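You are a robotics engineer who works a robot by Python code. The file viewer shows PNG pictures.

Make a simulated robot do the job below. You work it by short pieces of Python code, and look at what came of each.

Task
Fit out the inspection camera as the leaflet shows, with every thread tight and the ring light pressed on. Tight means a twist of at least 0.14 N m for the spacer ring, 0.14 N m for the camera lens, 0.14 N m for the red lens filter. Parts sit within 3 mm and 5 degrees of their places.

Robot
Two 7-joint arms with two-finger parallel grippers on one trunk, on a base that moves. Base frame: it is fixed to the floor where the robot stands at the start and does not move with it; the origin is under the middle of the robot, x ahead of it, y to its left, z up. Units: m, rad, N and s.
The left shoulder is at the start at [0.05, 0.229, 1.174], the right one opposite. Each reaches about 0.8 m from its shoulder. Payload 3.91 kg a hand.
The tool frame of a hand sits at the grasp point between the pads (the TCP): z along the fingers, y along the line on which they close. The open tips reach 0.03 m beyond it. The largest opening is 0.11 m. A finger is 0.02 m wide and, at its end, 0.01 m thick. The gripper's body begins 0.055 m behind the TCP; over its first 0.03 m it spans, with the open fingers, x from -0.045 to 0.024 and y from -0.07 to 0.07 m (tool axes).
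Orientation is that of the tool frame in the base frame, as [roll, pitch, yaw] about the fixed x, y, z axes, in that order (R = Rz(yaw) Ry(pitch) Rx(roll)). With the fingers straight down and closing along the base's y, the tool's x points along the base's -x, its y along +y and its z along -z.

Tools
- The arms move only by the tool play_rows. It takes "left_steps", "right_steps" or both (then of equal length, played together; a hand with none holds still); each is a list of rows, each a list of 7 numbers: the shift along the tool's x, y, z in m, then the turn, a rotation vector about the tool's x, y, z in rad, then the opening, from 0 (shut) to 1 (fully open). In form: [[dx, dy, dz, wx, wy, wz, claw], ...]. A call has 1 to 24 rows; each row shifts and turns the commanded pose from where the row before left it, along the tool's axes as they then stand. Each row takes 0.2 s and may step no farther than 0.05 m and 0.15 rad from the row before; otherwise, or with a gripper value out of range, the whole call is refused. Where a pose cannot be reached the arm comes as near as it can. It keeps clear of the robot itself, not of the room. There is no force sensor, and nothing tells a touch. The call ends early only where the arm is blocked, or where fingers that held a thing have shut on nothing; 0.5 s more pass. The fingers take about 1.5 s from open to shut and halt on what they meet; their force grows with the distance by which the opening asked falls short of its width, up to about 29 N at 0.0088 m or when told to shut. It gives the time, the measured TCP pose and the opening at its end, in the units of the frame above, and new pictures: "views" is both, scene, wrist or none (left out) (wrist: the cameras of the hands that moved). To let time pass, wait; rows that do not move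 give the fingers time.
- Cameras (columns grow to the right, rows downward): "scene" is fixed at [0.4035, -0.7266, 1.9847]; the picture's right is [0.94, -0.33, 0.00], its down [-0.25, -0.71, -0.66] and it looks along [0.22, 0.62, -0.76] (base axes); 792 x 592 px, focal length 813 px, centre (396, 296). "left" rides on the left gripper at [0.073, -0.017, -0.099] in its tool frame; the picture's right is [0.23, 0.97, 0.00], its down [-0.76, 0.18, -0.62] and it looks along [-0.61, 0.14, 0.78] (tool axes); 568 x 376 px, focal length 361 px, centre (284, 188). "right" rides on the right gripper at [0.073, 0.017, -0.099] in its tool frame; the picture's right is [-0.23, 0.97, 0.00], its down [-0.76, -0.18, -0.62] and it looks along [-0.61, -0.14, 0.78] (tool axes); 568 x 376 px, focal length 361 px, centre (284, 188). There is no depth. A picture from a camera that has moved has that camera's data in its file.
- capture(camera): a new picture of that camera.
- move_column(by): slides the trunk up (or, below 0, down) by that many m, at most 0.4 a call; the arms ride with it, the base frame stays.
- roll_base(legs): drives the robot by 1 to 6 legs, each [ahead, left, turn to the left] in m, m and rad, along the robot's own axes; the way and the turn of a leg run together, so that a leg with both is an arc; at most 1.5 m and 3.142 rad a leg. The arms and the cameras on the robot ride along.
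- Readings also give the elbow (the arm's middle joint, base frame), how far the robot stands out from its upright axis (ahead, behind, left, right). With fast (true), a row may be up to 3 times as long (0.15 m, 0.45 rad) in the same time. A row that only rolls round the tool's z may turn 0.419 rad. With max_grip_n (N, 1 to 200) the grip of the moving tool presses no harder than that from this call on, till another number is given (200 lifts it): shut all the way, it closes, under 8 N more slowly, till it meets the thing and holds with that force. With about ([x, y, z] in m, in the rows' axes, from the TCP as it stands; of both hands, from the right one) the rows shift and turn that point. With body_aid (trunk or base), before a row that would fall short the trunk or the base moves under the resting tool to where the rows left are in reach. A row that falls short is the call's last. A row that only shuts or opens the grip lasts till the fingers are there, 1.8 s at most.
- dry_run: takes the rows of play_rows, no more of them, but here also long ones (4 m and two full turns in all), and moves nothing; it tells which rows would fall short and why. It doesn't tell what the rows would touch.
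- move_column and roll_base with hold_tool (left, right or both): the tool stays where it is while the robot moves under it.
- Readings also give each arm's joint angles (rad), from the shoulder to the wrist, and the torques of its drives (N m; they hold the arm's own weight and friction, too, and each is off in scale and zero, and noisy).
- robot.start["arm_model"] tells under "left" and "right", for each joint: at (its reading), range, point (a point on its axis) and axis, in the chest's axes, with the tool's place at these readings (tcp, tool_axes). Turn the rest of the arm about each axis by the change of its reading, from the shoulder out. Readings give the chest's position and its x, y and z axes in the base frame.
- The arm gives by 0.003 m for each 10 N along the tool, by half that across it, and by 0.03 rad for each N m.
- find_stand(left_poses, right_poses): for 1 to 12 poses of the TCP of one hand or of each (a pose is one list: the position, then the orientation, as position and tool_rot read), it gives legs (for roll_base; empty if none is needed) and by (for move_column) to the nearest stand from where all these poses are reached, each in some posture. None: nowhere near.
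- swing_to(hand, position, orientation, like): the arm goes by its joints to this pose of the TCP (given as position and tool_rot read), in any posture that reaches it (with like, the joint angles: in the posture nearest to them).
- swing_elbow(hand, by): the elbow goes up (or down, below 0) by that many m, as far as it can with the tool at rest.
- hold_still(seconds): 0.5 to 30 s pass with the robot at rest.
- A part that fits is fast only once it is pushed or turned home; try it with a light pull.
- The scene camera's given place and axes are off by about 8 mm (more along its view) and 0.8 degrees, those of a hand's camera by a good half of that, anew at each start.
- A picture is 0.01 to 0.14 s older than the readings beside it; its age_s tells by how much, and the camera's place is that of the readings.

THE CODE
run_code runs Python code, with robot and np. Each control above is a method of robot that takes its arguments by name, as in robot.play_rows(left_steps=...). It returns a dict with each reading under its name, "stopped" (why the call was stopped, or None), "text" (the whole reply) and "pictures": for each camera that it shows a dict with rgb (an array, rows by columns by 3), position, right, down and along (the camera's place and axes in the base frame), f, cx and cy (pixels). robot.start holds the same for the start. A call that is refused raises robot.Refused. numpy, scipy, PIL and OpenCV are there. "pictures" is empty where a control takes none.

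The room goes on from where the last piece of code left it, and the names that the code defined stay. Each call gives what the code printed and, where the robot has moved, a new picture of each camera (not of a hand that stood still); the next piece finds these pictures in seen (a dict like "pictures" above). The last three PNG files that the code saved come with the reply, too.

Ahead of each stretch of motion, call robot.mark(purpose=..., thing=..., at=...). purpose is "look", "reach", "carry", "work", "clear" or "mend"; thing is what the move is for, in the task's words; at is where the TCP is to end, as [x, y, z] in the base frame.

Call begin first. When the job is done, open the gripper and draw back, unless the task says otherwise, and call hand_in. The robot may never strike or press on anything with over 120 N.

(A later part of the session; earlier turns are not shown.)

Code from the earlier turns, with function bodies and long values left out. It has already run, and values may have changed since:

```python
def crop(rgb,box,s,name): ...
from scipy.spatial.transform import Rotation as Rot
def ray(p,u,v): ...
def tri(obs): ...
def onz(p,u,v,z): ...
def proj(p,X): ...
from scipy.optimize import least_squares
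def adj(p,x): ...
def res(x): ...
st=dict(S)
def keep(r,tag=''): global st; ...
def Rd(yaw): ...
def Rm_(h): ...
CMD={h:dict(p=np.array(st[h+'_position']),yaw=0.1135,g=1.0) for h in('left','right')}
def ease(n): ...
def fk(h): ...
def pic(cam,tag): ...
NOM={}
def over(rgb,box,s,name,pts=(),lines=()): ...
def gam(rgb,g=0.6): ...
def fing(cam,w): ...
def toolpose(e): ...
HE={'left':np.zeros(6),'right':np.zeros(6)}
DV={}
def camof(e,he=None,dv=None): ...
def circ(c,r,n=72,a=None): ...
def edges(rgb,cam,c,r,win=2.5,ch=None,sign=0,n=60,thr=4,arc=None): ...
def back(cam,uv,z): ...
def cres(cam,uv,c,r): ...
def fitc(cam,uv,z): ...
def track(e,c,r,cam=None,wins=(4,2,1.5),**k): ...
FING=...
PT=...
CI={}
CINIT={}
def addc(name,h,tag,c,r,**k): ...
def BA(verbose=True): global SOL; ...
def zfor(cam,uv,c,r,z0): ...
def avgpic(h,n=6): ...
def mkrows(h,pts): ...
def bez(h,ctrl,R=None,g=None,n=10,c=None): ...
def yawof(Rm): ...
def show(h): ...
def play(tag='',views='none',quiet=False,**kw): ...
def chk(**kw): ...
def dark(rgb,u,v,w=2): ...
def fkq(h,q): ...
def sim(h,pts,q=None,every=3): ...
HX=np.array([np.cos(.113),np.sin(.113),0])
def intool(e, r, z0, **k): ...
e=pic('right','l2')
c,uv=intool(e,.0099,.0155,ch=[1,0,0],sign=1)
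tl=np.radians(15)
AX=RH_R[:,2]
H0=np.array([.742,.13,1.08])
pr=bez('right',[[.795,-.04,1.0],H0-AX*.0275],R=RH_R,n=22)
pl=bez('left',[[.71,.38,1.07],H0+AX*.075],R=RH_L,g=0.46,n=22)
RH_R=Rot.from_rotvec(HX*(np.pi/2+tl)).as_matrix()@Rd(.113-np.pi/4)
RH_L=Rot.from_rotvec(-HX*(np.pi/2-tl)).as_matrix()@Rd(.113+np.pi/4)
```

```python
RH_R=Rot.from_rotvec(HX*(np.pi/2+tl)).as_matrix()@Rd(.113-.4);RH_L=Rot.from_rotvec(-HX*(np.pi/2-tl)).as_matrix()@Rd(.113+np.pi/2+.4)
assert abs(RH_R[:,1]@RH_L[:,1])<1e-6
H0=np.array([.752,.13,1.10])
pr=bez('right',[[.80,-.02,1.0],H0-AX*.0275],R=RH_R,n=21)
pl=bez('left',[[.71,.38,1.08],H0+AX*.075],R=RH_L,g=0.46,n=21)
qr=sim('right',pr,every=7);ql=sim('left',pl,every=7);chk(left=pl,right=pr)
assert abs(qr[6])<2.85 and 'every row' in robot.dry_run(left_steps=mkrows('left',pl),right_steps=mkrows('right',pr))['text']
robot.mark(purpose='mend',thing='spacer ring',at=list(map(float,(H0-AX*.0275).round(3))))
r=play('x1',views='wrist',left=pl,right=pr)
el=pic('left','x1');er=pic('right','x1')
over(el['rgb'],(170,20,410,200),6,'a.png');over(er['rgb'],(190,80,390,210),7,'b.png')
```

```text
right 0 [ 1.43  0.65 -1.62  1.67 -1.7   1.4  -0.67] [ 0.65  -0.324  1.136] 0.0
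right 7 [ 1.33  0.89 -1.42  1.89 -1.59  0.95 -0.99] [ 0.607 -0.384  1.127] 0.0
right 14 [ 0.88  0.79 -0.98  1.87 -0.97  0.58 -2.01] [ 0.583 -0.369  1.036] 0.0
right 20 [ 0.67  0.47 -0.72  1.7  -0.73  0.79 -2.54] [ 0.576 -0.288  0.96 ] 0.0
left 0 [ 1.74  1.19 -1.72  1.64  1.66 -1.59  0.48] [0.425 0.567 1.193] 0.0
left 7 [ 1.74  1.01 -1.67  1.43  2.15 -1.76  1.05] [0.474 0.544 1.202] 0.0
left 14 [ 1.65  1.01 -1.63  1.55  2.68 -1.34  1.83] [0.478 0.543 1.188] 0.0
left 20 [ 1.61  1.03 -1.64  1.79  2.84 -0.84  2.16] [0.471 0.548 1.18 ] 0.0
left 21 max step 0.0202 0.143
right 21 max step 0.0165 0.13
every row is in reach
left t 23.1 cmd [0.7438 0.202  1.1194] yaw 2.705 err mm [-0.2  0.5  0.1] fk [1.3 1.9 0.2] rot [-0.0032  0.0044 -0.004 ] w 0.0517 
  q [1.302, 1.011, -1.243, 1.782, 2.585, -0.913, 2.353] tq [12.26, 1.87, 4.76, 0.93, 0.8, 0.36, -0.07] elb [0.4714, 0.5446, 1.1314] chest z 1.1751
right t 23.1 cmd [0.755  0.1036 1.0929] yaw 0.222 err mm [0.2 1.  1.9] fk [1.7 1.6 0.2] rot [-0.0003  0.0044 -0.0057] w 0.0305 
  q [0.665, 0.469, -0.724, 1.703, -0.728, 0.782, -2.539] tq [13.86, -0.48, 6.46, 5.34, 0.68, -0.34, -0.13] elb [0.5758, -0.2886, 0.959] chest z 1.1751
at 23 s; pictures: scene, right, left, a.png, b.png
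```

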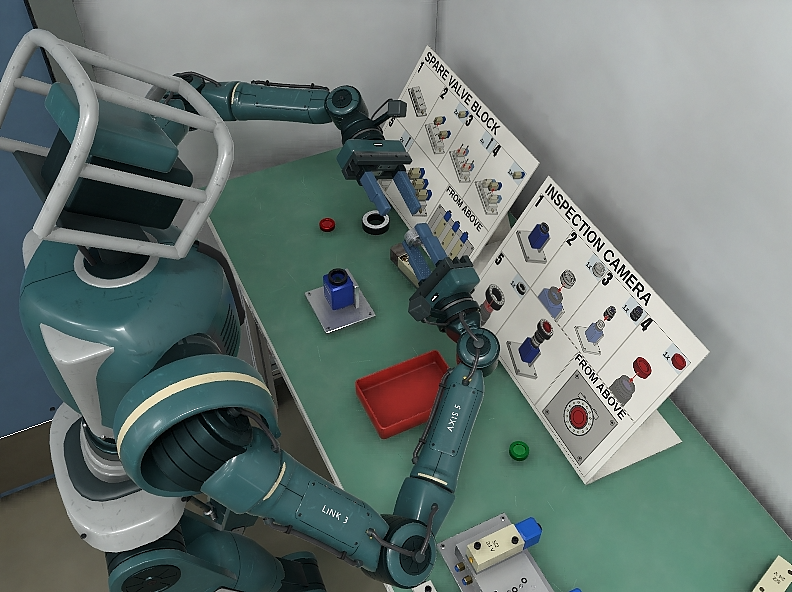

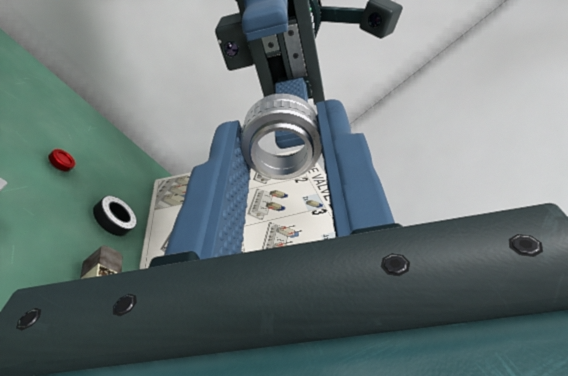

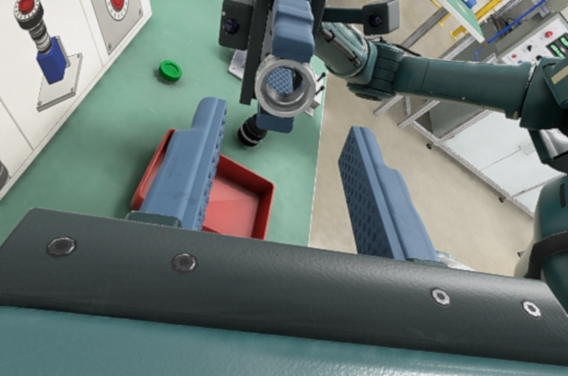

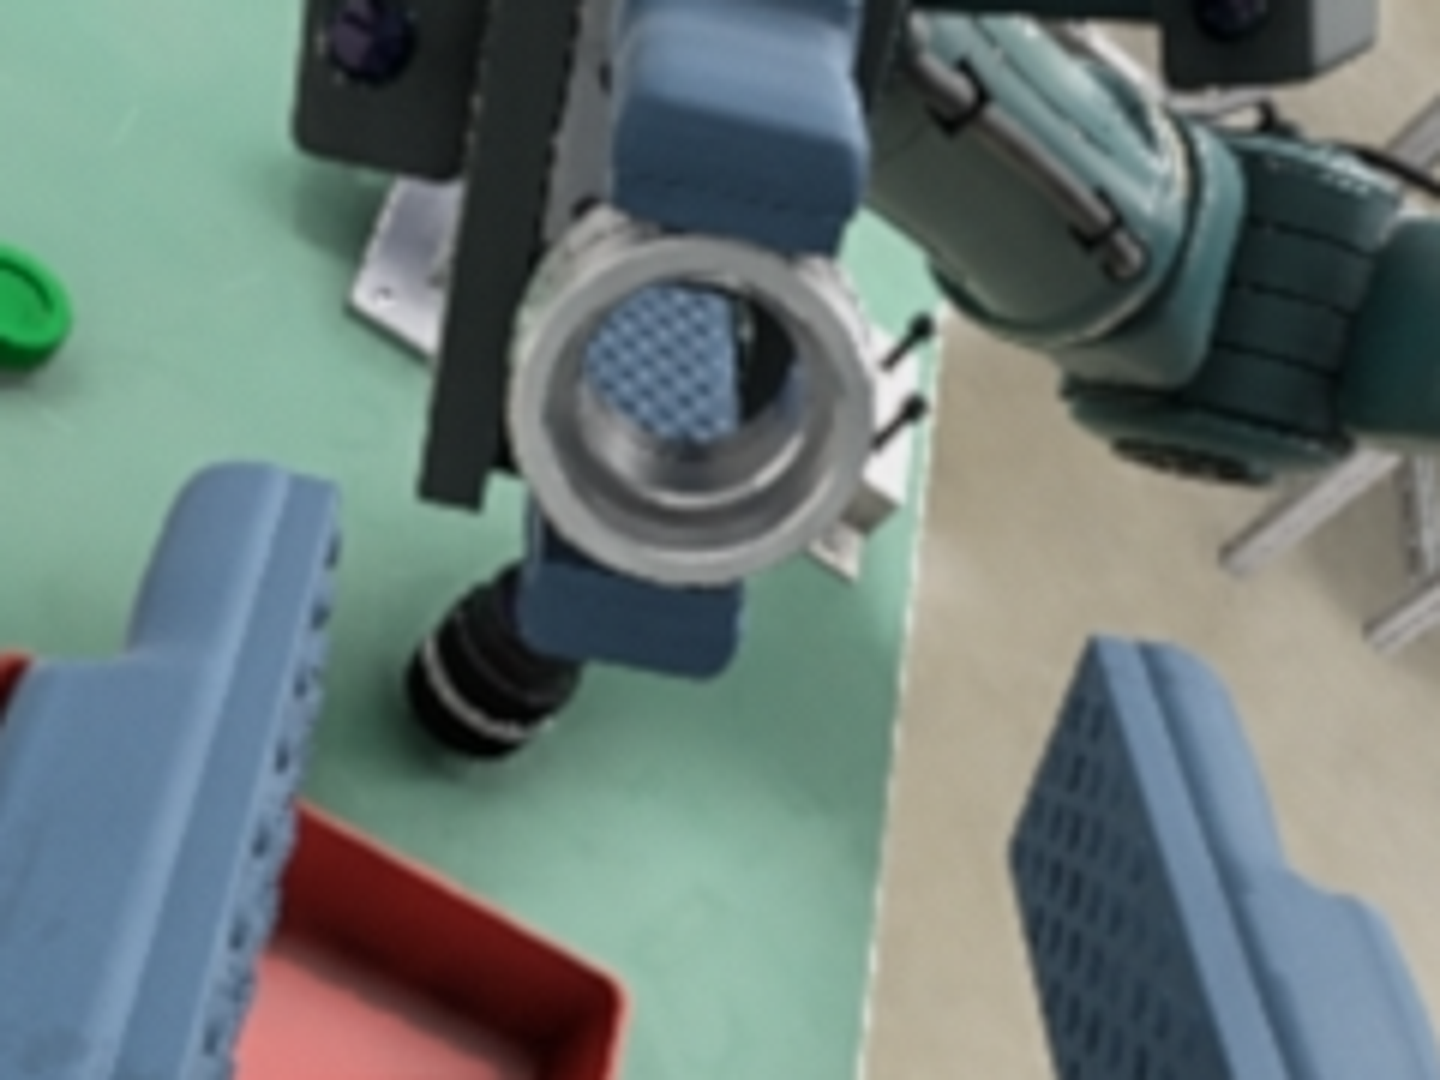

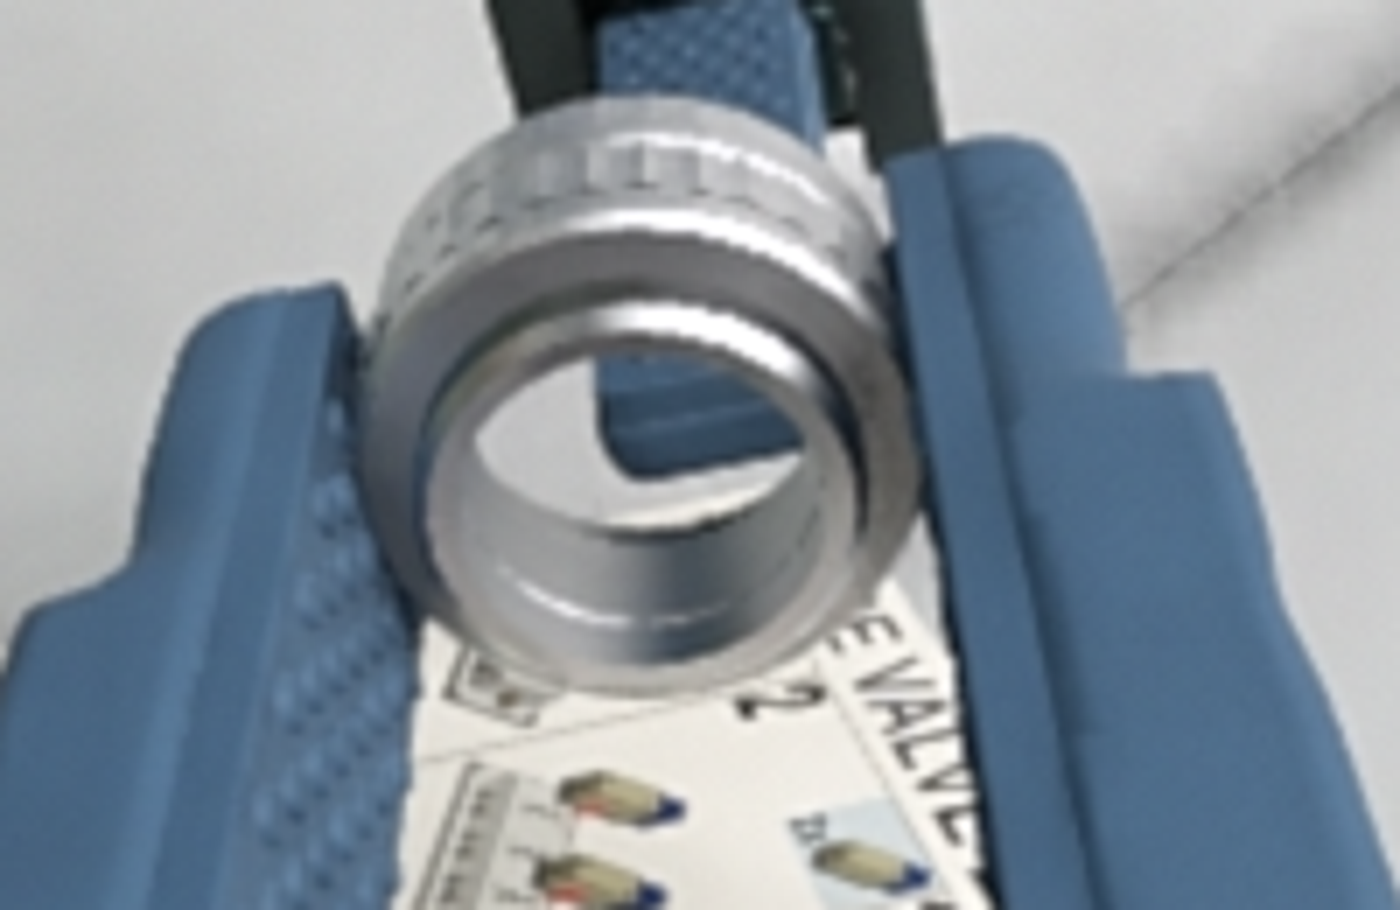

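```python
pL,RL=toolpose(el);pR,RR=toolpose(er)
print('pred face',RL.T@(pR+RR@[0.0002,-.0002,.0353]-pL),'axis',RL.T@RR[:,2])
cam=adj(NOM['left'],HE['left'])
c0=back(cam,np.array([[170+693/6,20+408/6]]),.067)[0]
c,uv=intool(el,.0128,c0,ch=[1,0,0],sign=1,wins=(2,1.5,1.5));print('free z',c)
for z in(.063,.065,.067,.069,.071): print(fitc(cam,uv,z))
c2,uv2=intool(el,.016,c0,ch=[1,0,0],sign=-1,wins=(2,1.5,1.5),arc=[(-35,35),(135,260)]);print(c2)
over(el['rgb'],(240,40,330,140),10,'a.png',pts=np.r_[uv,uv2])
```

```text
pred face [ 0.00090739 -0.00080588  0.06716164] axis [ 2.41368272e-03 -7.99100367e-04 -9.99996768e-01]
free z [0.00030361 0.00024123 0.07682963]
(array([ 0.0062052 , -0.00119252,  0.063     ]), np.float64(0.011816810516827843))
(array([ 0.00535165, -0.00098524,  0.065     ]), np.float64(0.01195896851606035))
(array([ 0.0044981 , -0.00077796,  0.067     ]), np.float64(0.01210112585479657))
(array([ 0.00364454, -0.00057068,  0.069     ]), np.float64(0.01224328253334552))
(array([ 0.00279099, -0.00036339,  0.071     ]), np.float64(0.012385438555785975))
[ 0.00380412 -0.0003012   0.0701508 ]
at 23 s; pictures: a.png
```

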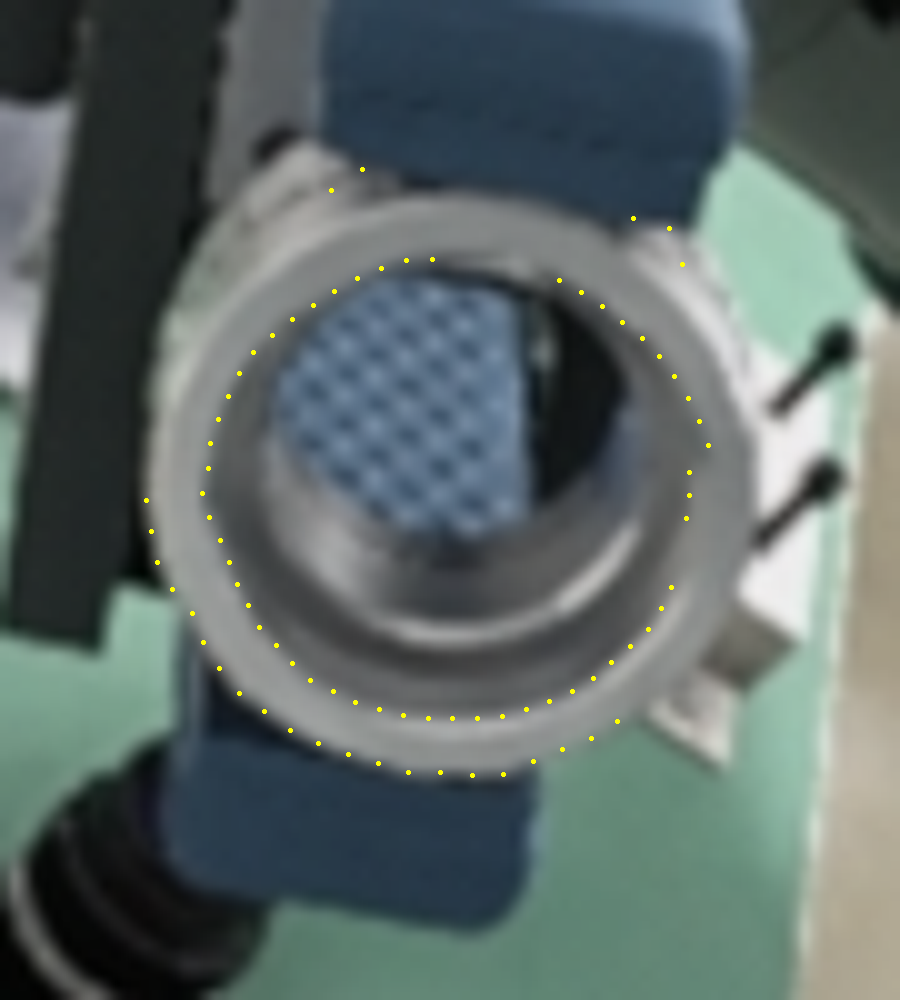

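```python
import inspect
FGS=np.array([.001,.0005,.0002])
def BA(verbose=True):
    global SOL
    views=sorted({(o[0],o[1]) for v in PT.values() for o in v}|{k for v in CI.values() for k in v})
    pn=list(PT);cn=list(CI);PV={v:pic(*v) for v in views}
    def unpack(x):
        he={'left':x[:6],'right':x[6:12]};fg=x[12:15];i=15
        dv={v:x[i+6*k:i+6*k+6] for k,v in enumerate(views)};i+=6*len(views)
        X={n:x[i+3*k:i+3*k+3] for k,n in enumerate(pn)};i+=3*len(pn)
        C={n:x[i+4*k:i+4*k+4] for k,n in enumerate(cn)};return he,fg,dv,X,C
    def res(x):
        he,fg,dv,X,C=unpack(x);r=[]
        cams={v:camof(PV[v],he[v[0]],dv[v]) for v in views}
        for h in he:
            r+=[he[h][:3]/.003,he[h][3:]/.006];n=adj(NOM[h],he[h])
            for sy,sx,w,u,v in FING[h]: r.append((proj(n,[sx*(.01+fg[0]),sy*(w/2+fg[1]),.03+fg[2]])-[u,v])/.4)
        r.append(fg/FGS)
        for v in views: r+=[dv[v][:3]/.0005,dv[v][3:]/.0012]
        for n in pn:
            for h,t,u,v in PT[n]: r.append((proj(cams[h,t],X[n])-[u,v])/.4)
        for n in cn:
            for v,uv in CI[n].items():
                z=cres(cams[v],uv,C[n][:3],C[n][3]);r.append(np.sign(z)*np.sqrt(2*(np.sqrt(1+(z/.3)**2)-1))*.3/.9)
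        return np.concatenate(r)
    x0=np.concatenate([HE['left'],HE['right'],np.zeros(3+6*len(views))]+[tri([(camof(pic(h,t)),u,v) for h,t,u,v in PT[n]])[0] for n in pn]+[CINIT[n] for n in cn])
    s=least_squares(res,x0,x_scale=1e-3,max_nfev=12);he,fg,dv,X,C=unpack(s.x)
    sd=unpack(np.sqrt(np.diag(np.linalg.pinv(s.jac.T@s.jac))))
    HE.update(he);DV.update(dv);CINIT.update(C);SOL=dict(X=X,C=C,fg=fg)
    if verbose:
        print('cost',round(s.cost,1),'fg',(fg*1e3).round(2),(sd[1]*1e3).round(2))
        for h in he: print(h,(he[h]*1e3).round(1),'+-',(sd[0][h]*1e3).round(1))
        for n in pn: print(n,X[n].round(4),(sd[3][n]*1e3).round(1))
        for n in cn: print(n,C[n].round(4),(sd[4][n]*1e3).round(2))
FING['left']+=[(-1,1,.0512,170+341/6,20+481/6),(1,1,.0512,170+1094/6,20+633/6),(1,-1,.0512,170+1005/6,20+853/6)]
BA()
cam=adj(NOM['left'],HE['left']);cc=fitc(cam,uv,.0698)[0];print(cc)
tgt=CMD['left']['p']+RH_L@[.0018,-.0005,.0698-.0175]
robot.mark(purpose='mend',thing='spacer ring',at=list(map(float,tgt.round(3))))
pl=bez('left',[tgt],g=.40,n=5);chk(left=pl)
r=play('x2',views='wrist',left=pl)
keep(robot.capture(camera='right'),'x2')
el=pic('left','x2');er=pic('right','x2')
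c,uv=intool(el,.0128,.018,ch=[1,0,0],sign=1,wins=(4,2,1.5));print('free z',c)
for z in(.016,.018,.020): print(fitc(cam,uv,z))
over(el['rgb'],(190,80,390,210),7,'a.png',pts=uv);over(er['rgb'],(180,40,400,220),6,'b.png')
```

```text
cost 45.4 fg [-0.31  0.81  0.05] [0.05 0.1  0.2 ]
left [ 4.3 -1.7 -6.7 -7.3 -6.9 10.6] +- [0.4 0.4 0.4 2.2 2.3 1.4]
right [ 1.9  0.8 -4.5 -2.7 -4.7  0.5] +- [0.3 0.3 0.4 1.5 2.  1.2]
nr [0.6228 0.2088 0.8317] [0.6 0.7 1.3]
nl [0.612  0.3014 0.8321] [0.9 1.  2.2]
fr [0.7059 0.2184 0.8319] [0.7 0.9 1.4]
vf [ 0.7698 -0.2379  0.8277] [0.7 1.1 1.7]
sp [ 0.8551 -0.2555  0.8385  0.0159] [0.59 0.33 1.09 0.11]
rl [0.7975 0.4519 0.8345 0.028 ] [1.27 0.67 1.81 0.19]
sp2 [ 0.7952 -0.054   0.833   0.016 ] [0.47 0.62 1.34 0.13]
sp2i [ 0.7951 -0.0538  0.8378  0.0098] [0.47 0.61 1.3  0.09]
[ 0.00218906 -0.00025456  0.0698    ]
left 5 max step 0.0139 0.0
every row is in reach
left t 24.6 cmd [0.7507 0.1515 1.1073] yaw 2.705 err mm [-0.   1.   1.8] fk [1.4 0.7 1.5] rot [-0.0041  0.0059 -0.0037] w 0.0447 
  q [1.307, 0.895, -1.283, 1.798, 2.506, -0.792, 2.416] tq [12.82, 1.79, 4.62, 1.16, 0.62, 0.45, -0.02] elb [0.5023, 0.5243, 1.129] chest z 1.1749
free z [ 0.00439911 -0.00101462  0.01100679]
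(array([ 0.00128831, -0.00025171,  0.016     ]), np.float64(0.013349268362921538))
(array([3.96436800e-05, 5.10741897e-05, 1.80000000e-02]), np.float64(0.013568424960265316))
(array([-0.00120902,  0.00035385,  0.02      ]), np.float64(0.013787580376323457))
at 25 s; pictures: scene, left, a.png, b.png
```

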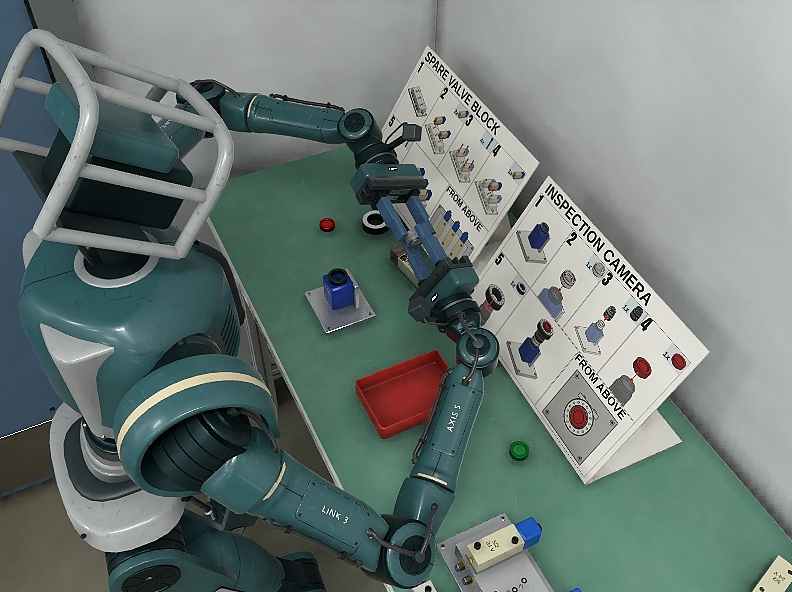

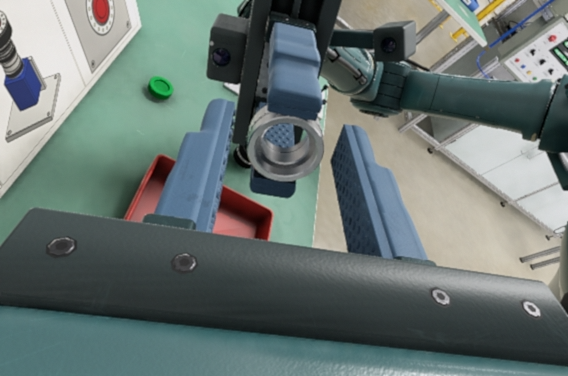

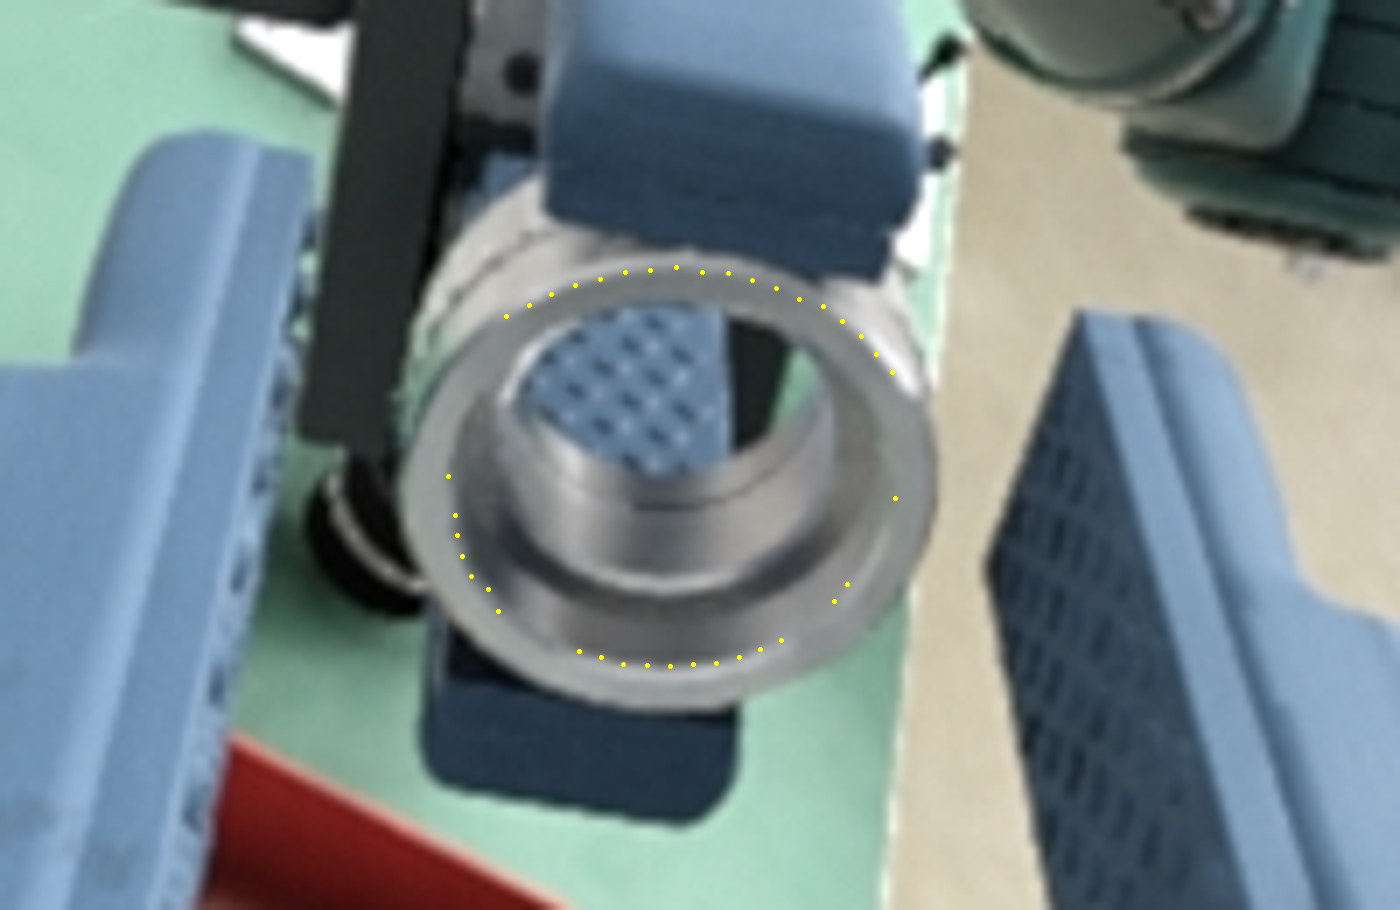

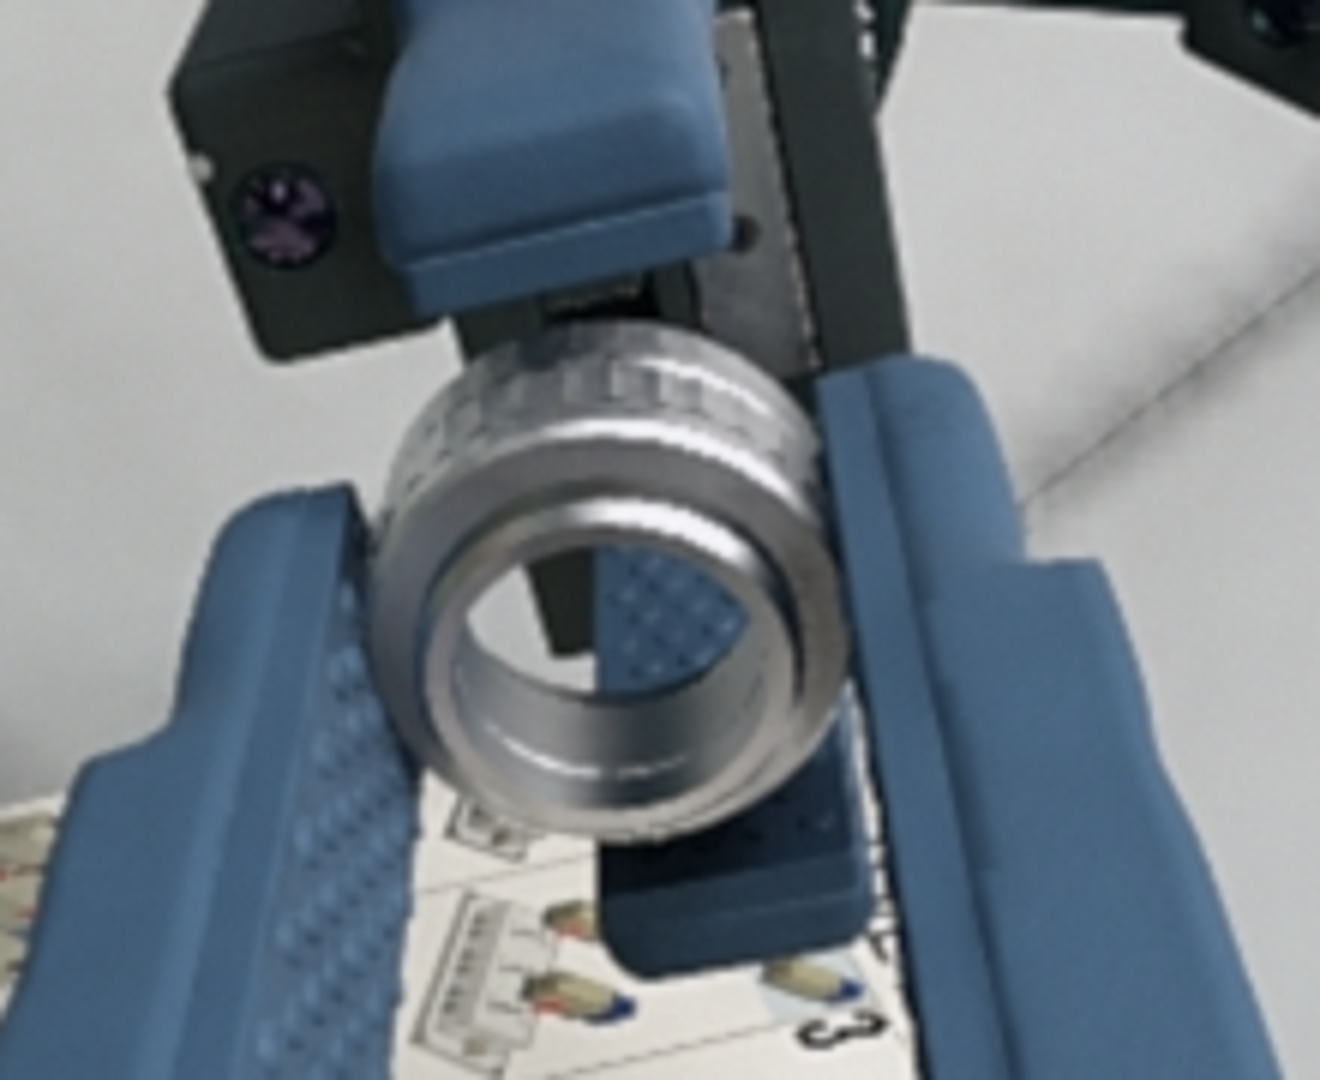

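```python
uvm=np.array([[403,490],[938,470],[680,252],[665,713],[470,635],[860,635]])/7+[190,80]
for z in(.016,.018,.020): print(fitc(cam,uvm,z))
camR=adj(NOM['right'],HE['right'])
pL,RL=toolpose(el);pR,RR=toolpose(er)
print('pred face',RL.T@(pR+RR@[0.0002,-.0002,.0327]-pL))
w=.0442/2+.0008
def lt(d): return proj(camR,(np.array([[sx*.0097,sy*w,.03] for sy in(1,-1) for sx in(-1,1)])+d)@RL.T@RR+(pL-pR)@RR)
def rt(d): return proj(cam,np.array([[sx*.0097,sy*.0160,.03] for sy in(1,-1) for sx in(-1,1)])@RR.T@RL+(pR-pL)@RL-d)
print(((lt(np.zeros(3))-[180,40])*6).round(0));print(((rt(np.zeros(3))-[190,80])*7).round(0))
def res(d):
    return np.r_[(lt(d)[:2]-(np.array([[417,318],[733,247]])/6+[180,40])).ravel(),(rt(d)[1]-(np.array([882,283])/7+[190,80])),(rt(d)[2]-(np.array([447,676])/7+[190,80])),cres(cam,uvm,RL.T@(pR+RR@[0.0002,-.0002,.0322]-pL)-d,.016)]
s=least_squares(res,np.zeros(3),x_scale=1e-3);print(s.x,s.fun.round(1));print('face in left',RL.T@(pR+RR@[0.0002,-.0002,.0327]-pL)-s.x)
```

```text
(array([ 0.00010905, -0.00018322,  0.016     ]), np.float64(0.015372019266318376))
(array([-0.00115803,  0.00012076,  0.018     ]), np.float64(0.015624763649057087))
(array([-0.00242511,  0.00042472,  0.02      ]), np.float64(0.015877515922823545))
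pred face [-0.00277952 -0.00017208  0.01756478]
[[412. 331.]
 [726. 261.]
 [591. 901.]
 [851. 853.]]
[[546. 220.]
 [887. 288.]
 [448. 676.]
 [749. 728.]]
[ 0.0003623  -0.00037888 -0.00234711] [ 0.9  0.2 -0.3  0.4  1.  -1.2  1.2 -2.4 -1.5  0.8  1.  -0.  -1.4 -0.6]
face in left [-0.00314182  0.00020681  0.01991189]
at 25 s; pictures: none, as the robot has not moved
```

```python
tgt=CMD['left']['p']+RH_L@[-.0021,.0002,.002]
pl=[(tgt,RH_L,.40),(tgt,RH_L,.36),(tgt,RH_L,0.)]
r=play('x3',views='wrist',left=pl)
keep(robot.capture(camera='right'),'x3');show('right')
el=pic('left','x3');er=pic('right','x3')
over(el['rgb'],(190,80,390,210),7,'a.png',lines=[proj(cam,circ([0,0,.0175],.0158))]);over(er['rgb'],(180,40,400,220),6,'b.png')
```

```text
left t 25.6 cmd [0.7499 0.15   1.105 ] yaw 2.705 err mm [-0.6  0.3  1.5] fk [1.2 1.1 1.3] rot [-0.0049  0.0041 -0.0037] w 0.0306 
  q [1.302, 0.895, -1.285, 1.803, 2.503, -0.785, 2.414] tq [12.56, 1.6, 4.86, 0.69, 0.66, 0.37, -0.07] elb [0.5013, 0.5266, 1.1248] chest z 1.1749
right t 25.6 cmd [0.755  0.1036 1.0929] yaw 0.222 err mm [0.2 1.1 1.6] fk [1.8 1.3 0.2] rot [-0.0008  0.0064 -0.0057] w 0.0306 
  q [0.665, 0.471, -0.724, 1.705, -0.728, 0.78, -2.538] tq [13.95, -0.47, 6.33, 5.99, 0.73, -0.29, -0.09] elb [0.577, -0.2893, 0.9621] chest z 1.1749
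at 26 s; pictures: scene, left, a.png, b.png
```

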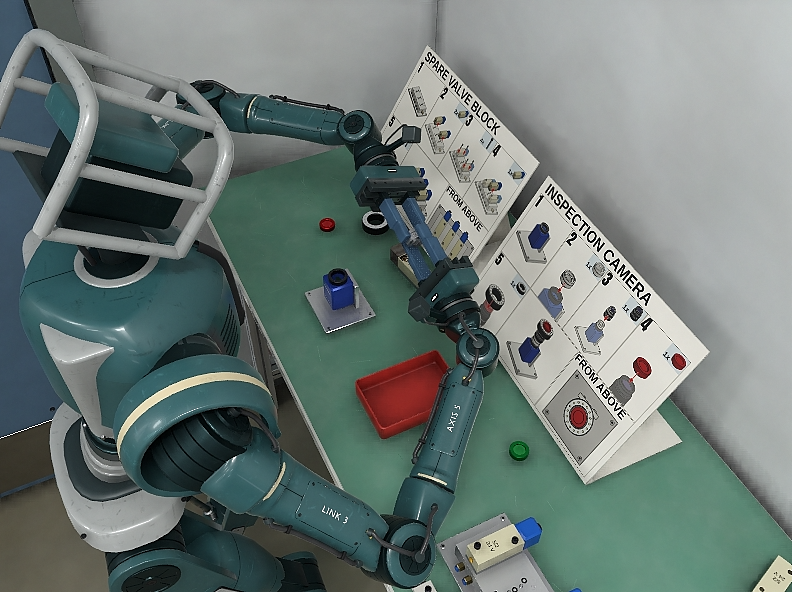

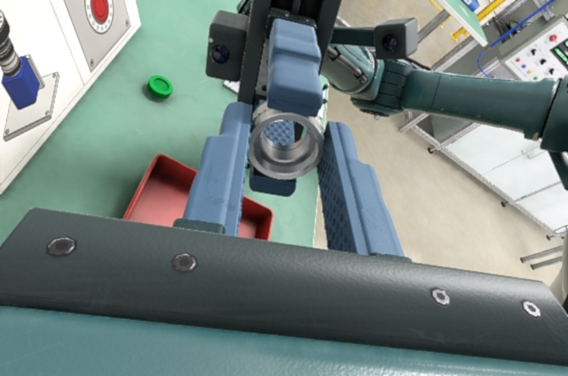

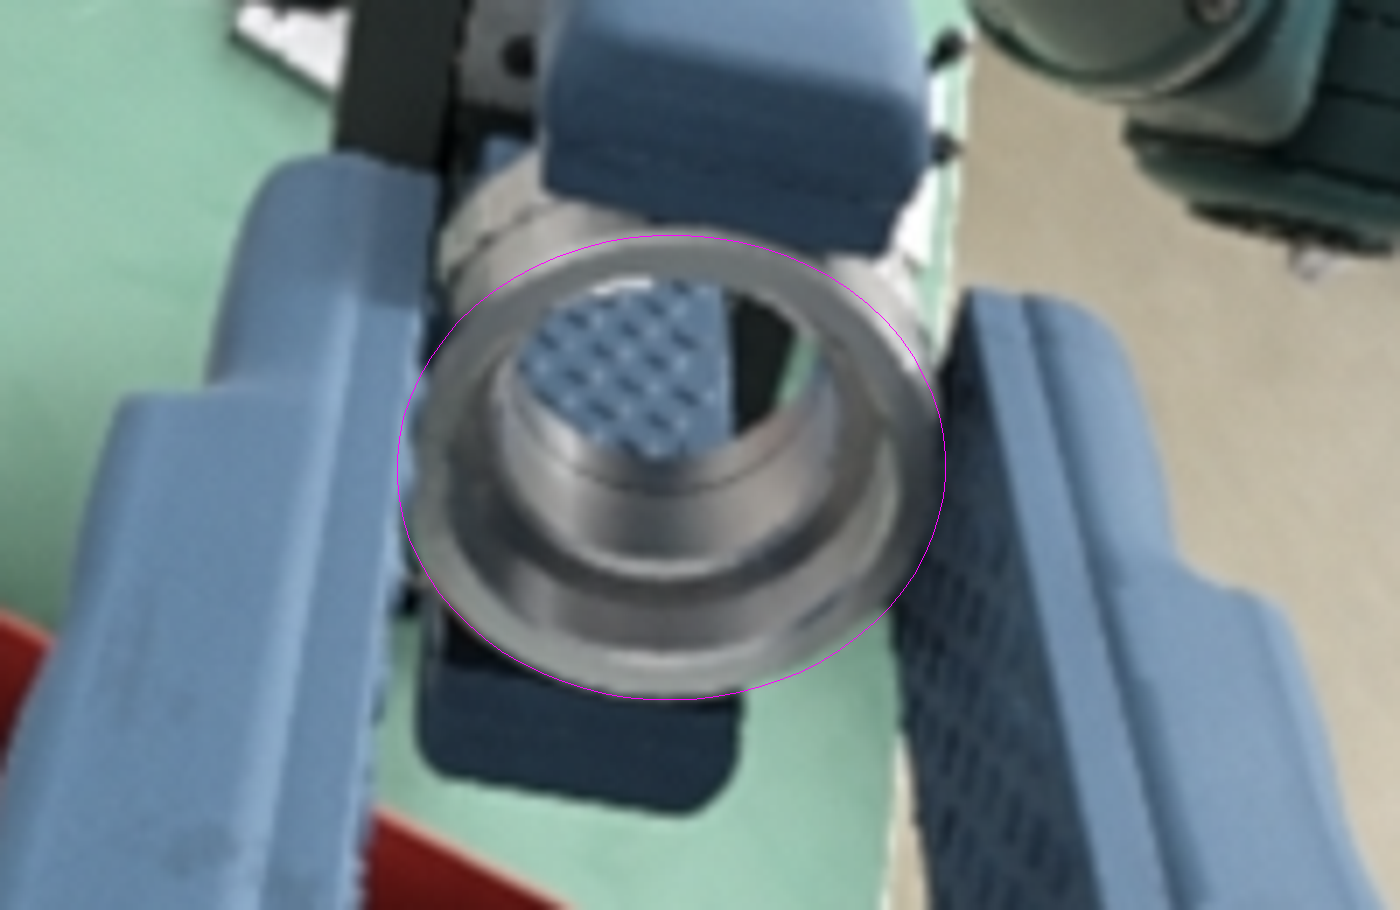

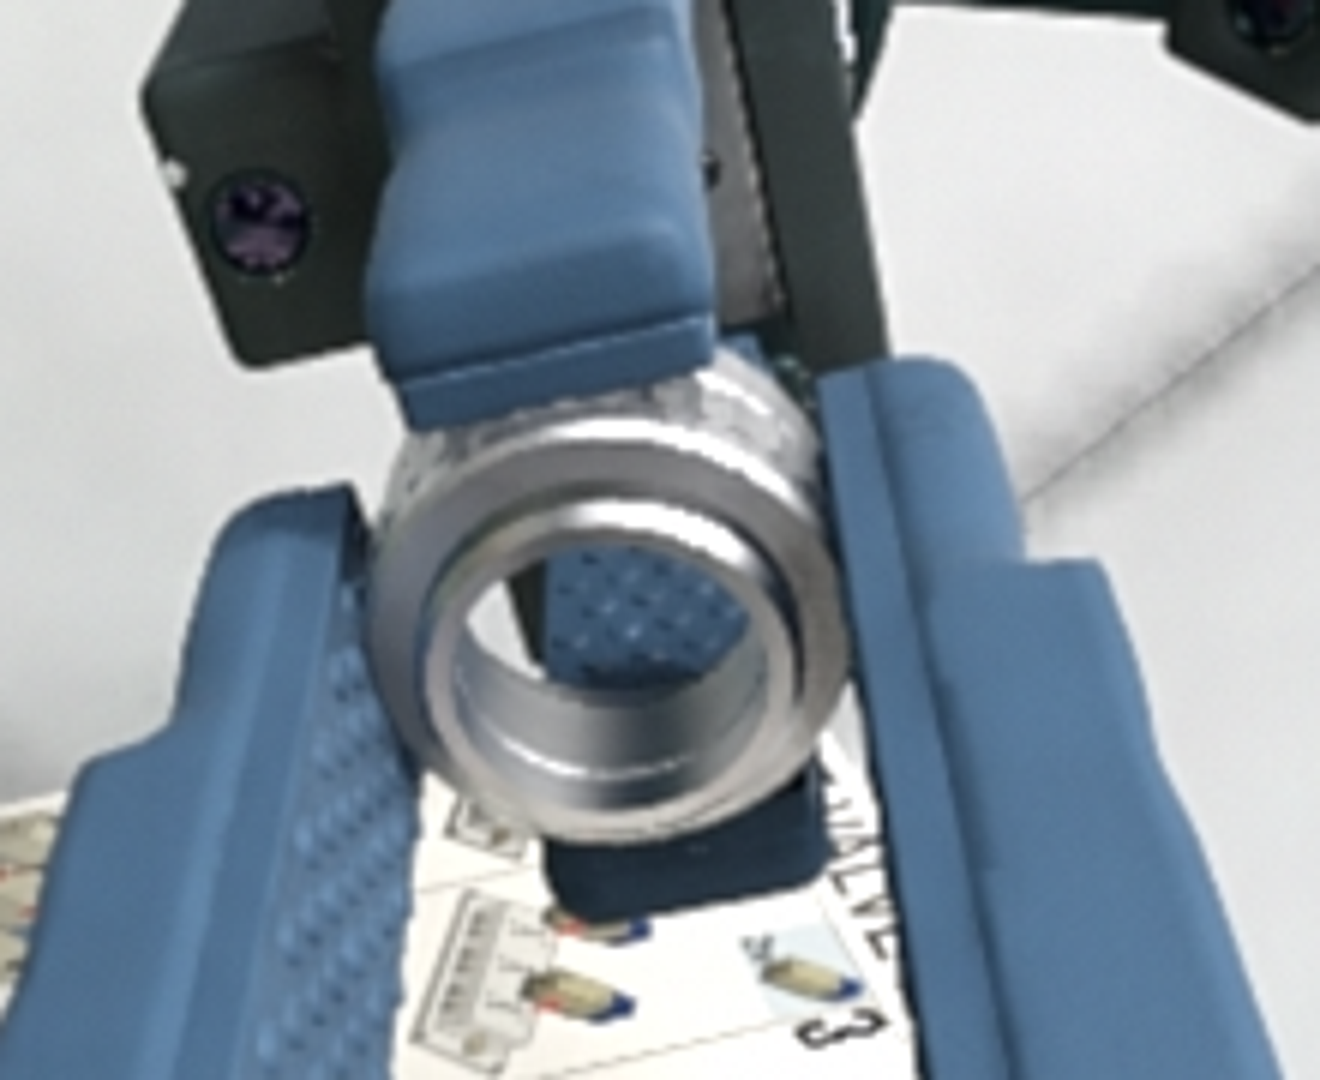

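```python
lens0=tri([(camof(pic('right','l2')),105,231),(camof(pic('right','start')),272.3,201.3)]);print(lens0);lens0=lens0[0]
c=CMD['right']
robot.mark(purpose='clear',thing='spacer ring',at=list(map(float,(c['p']-AX*.03).round(3))))
pr=[(c['p'],c['R'],.5)];pr+=bez('right',[c['p']-AX*.03],n=3,c=pr[0])
r=play('x4',right=pr);print(st['left_grip_width'])
assert 0.029<st['left_grip_width']<0.033 and not r['stopped']
pr=bez('right',[CMD['right']['p']-AX*.08,[lens0[0],lens0[1],.985]],R=Rd(.113),g=.5,n=19)
pl=bez('left',[[.72,.25,1.10],[.66,.262,.99]],R=Rd(1.65),n=19)
qr=sim('right',pr,every=7);ql=sim('left',pl,every=7);chk(left=pl,right=pr)
robot.mark(purpose='carry',thing='spacer ring',at=[.66,.262,.935])
r=play('m2',views='wrist',left=pl,right=pr)
el=pic('left','m2');er=pic('right','m2')
over(gam(el['rgb']),(170,10,410,200),6,'a.png');over(gam(er['rgb']),(210,0,370,120),7,'b.png')
```

```text
(array([ 0.6975, -0.1216,  0.8642]), [0.0001, 0.0001])
right t 27.3 cmd [0.7583 0.0748 1.0851] yaw 0.222 err mm [-0.3  1.4 -0.1] fk [1.3 2.5 0.1] rot [-0.0012  0.0042  0.0027] w 0.0544 
  q [0.625, 0.518, -0.674, 1.702, -0.693, 0.853, -2.562] tq [14.11, -0.11, 6.64, 5.09, 0.79, -0.31, -0.1] elb [0.5669, -0.2999, 0.96] chest z 1.1749
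0.0304
right 0 [ 0.64  0.56 -0.68  1.71 -0.71  0.87 -2.54] [ 0.568 -0.313  0.968] 0.0
right 7 [ 0.96  0.87 -0.88  1.81 -1.01  1.15 -2.28] [ 0.583 -0.386  1.064] 0.0
right 14 [ 1.23  0.96 -1.13  2.05 -1.49  1.59 -2.05] [ 0.588 -0.403  1.119] 0.0
right 18 [ 1.27  0.95 -1.23  2.15 -1.66  1.75 -1.98] [ 0.593 -0.399  1.124] 0.0
left 0 [ 1.33  0.91 -1.3   1.81  2.48 -0.8   2.43] [0.5   0.528 1.13 ] 0.0
left 7 [ 1.57  0.98 -1.44  1.84  2.2  -1.16  2.54] [0.486 0.541 1.177] 0.0
left 14 [ 1.69  0.94 -1.63  2.04  1.78 -1.42  2.69] [0.496 0.534 1.198] 0.0
left 18 [ 1.7   0.88 -1.71  2.12  1.63 -1.5   2.77] [0.511 0.523 1.2  ] 0.0
left 19 max step 0.0141 0.097
right 19 max step 0.0164 0.132
every row is in reach
left t 31.6 cmd [0.66  0.262 0.99 ] yaw 1.65 err mm [-0.2  1.7  1.1] fk [0.4 2.6 1.5] rot [-0.0031  0.0014 -0.0044] w 0.0304 
  q [1.73, 0.881, -1.728, 2.11, 1.642, -1.489, 2.752] tq [11.1, -0.77, 3.82, -0.13, 0.02, 0.02, 0.0] elb [0.5073, 0.5219, 1.2027] chest z 1.1737
right t 31.6 cmd [ 0.6975 -0.1216  0.985 ] yaw 0.113 err mm [0.8 0.1 1.1] fk [0.6 1.3 1.4] rot [ 0.0007 -0.0009  0.0006] w 0.0544 
  q [1.288, 0.946, -1.234, 2.145, -1.653, 1.745, -1.979] tq [12.59, 0.37, 7.57, 0.31, 0.05, -0.17, -0.15] elb [0.593, -0.3984, 1.1231] chest z 1.1737
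at 32 s; pictures: scene, right, left, a.png, b.png
```

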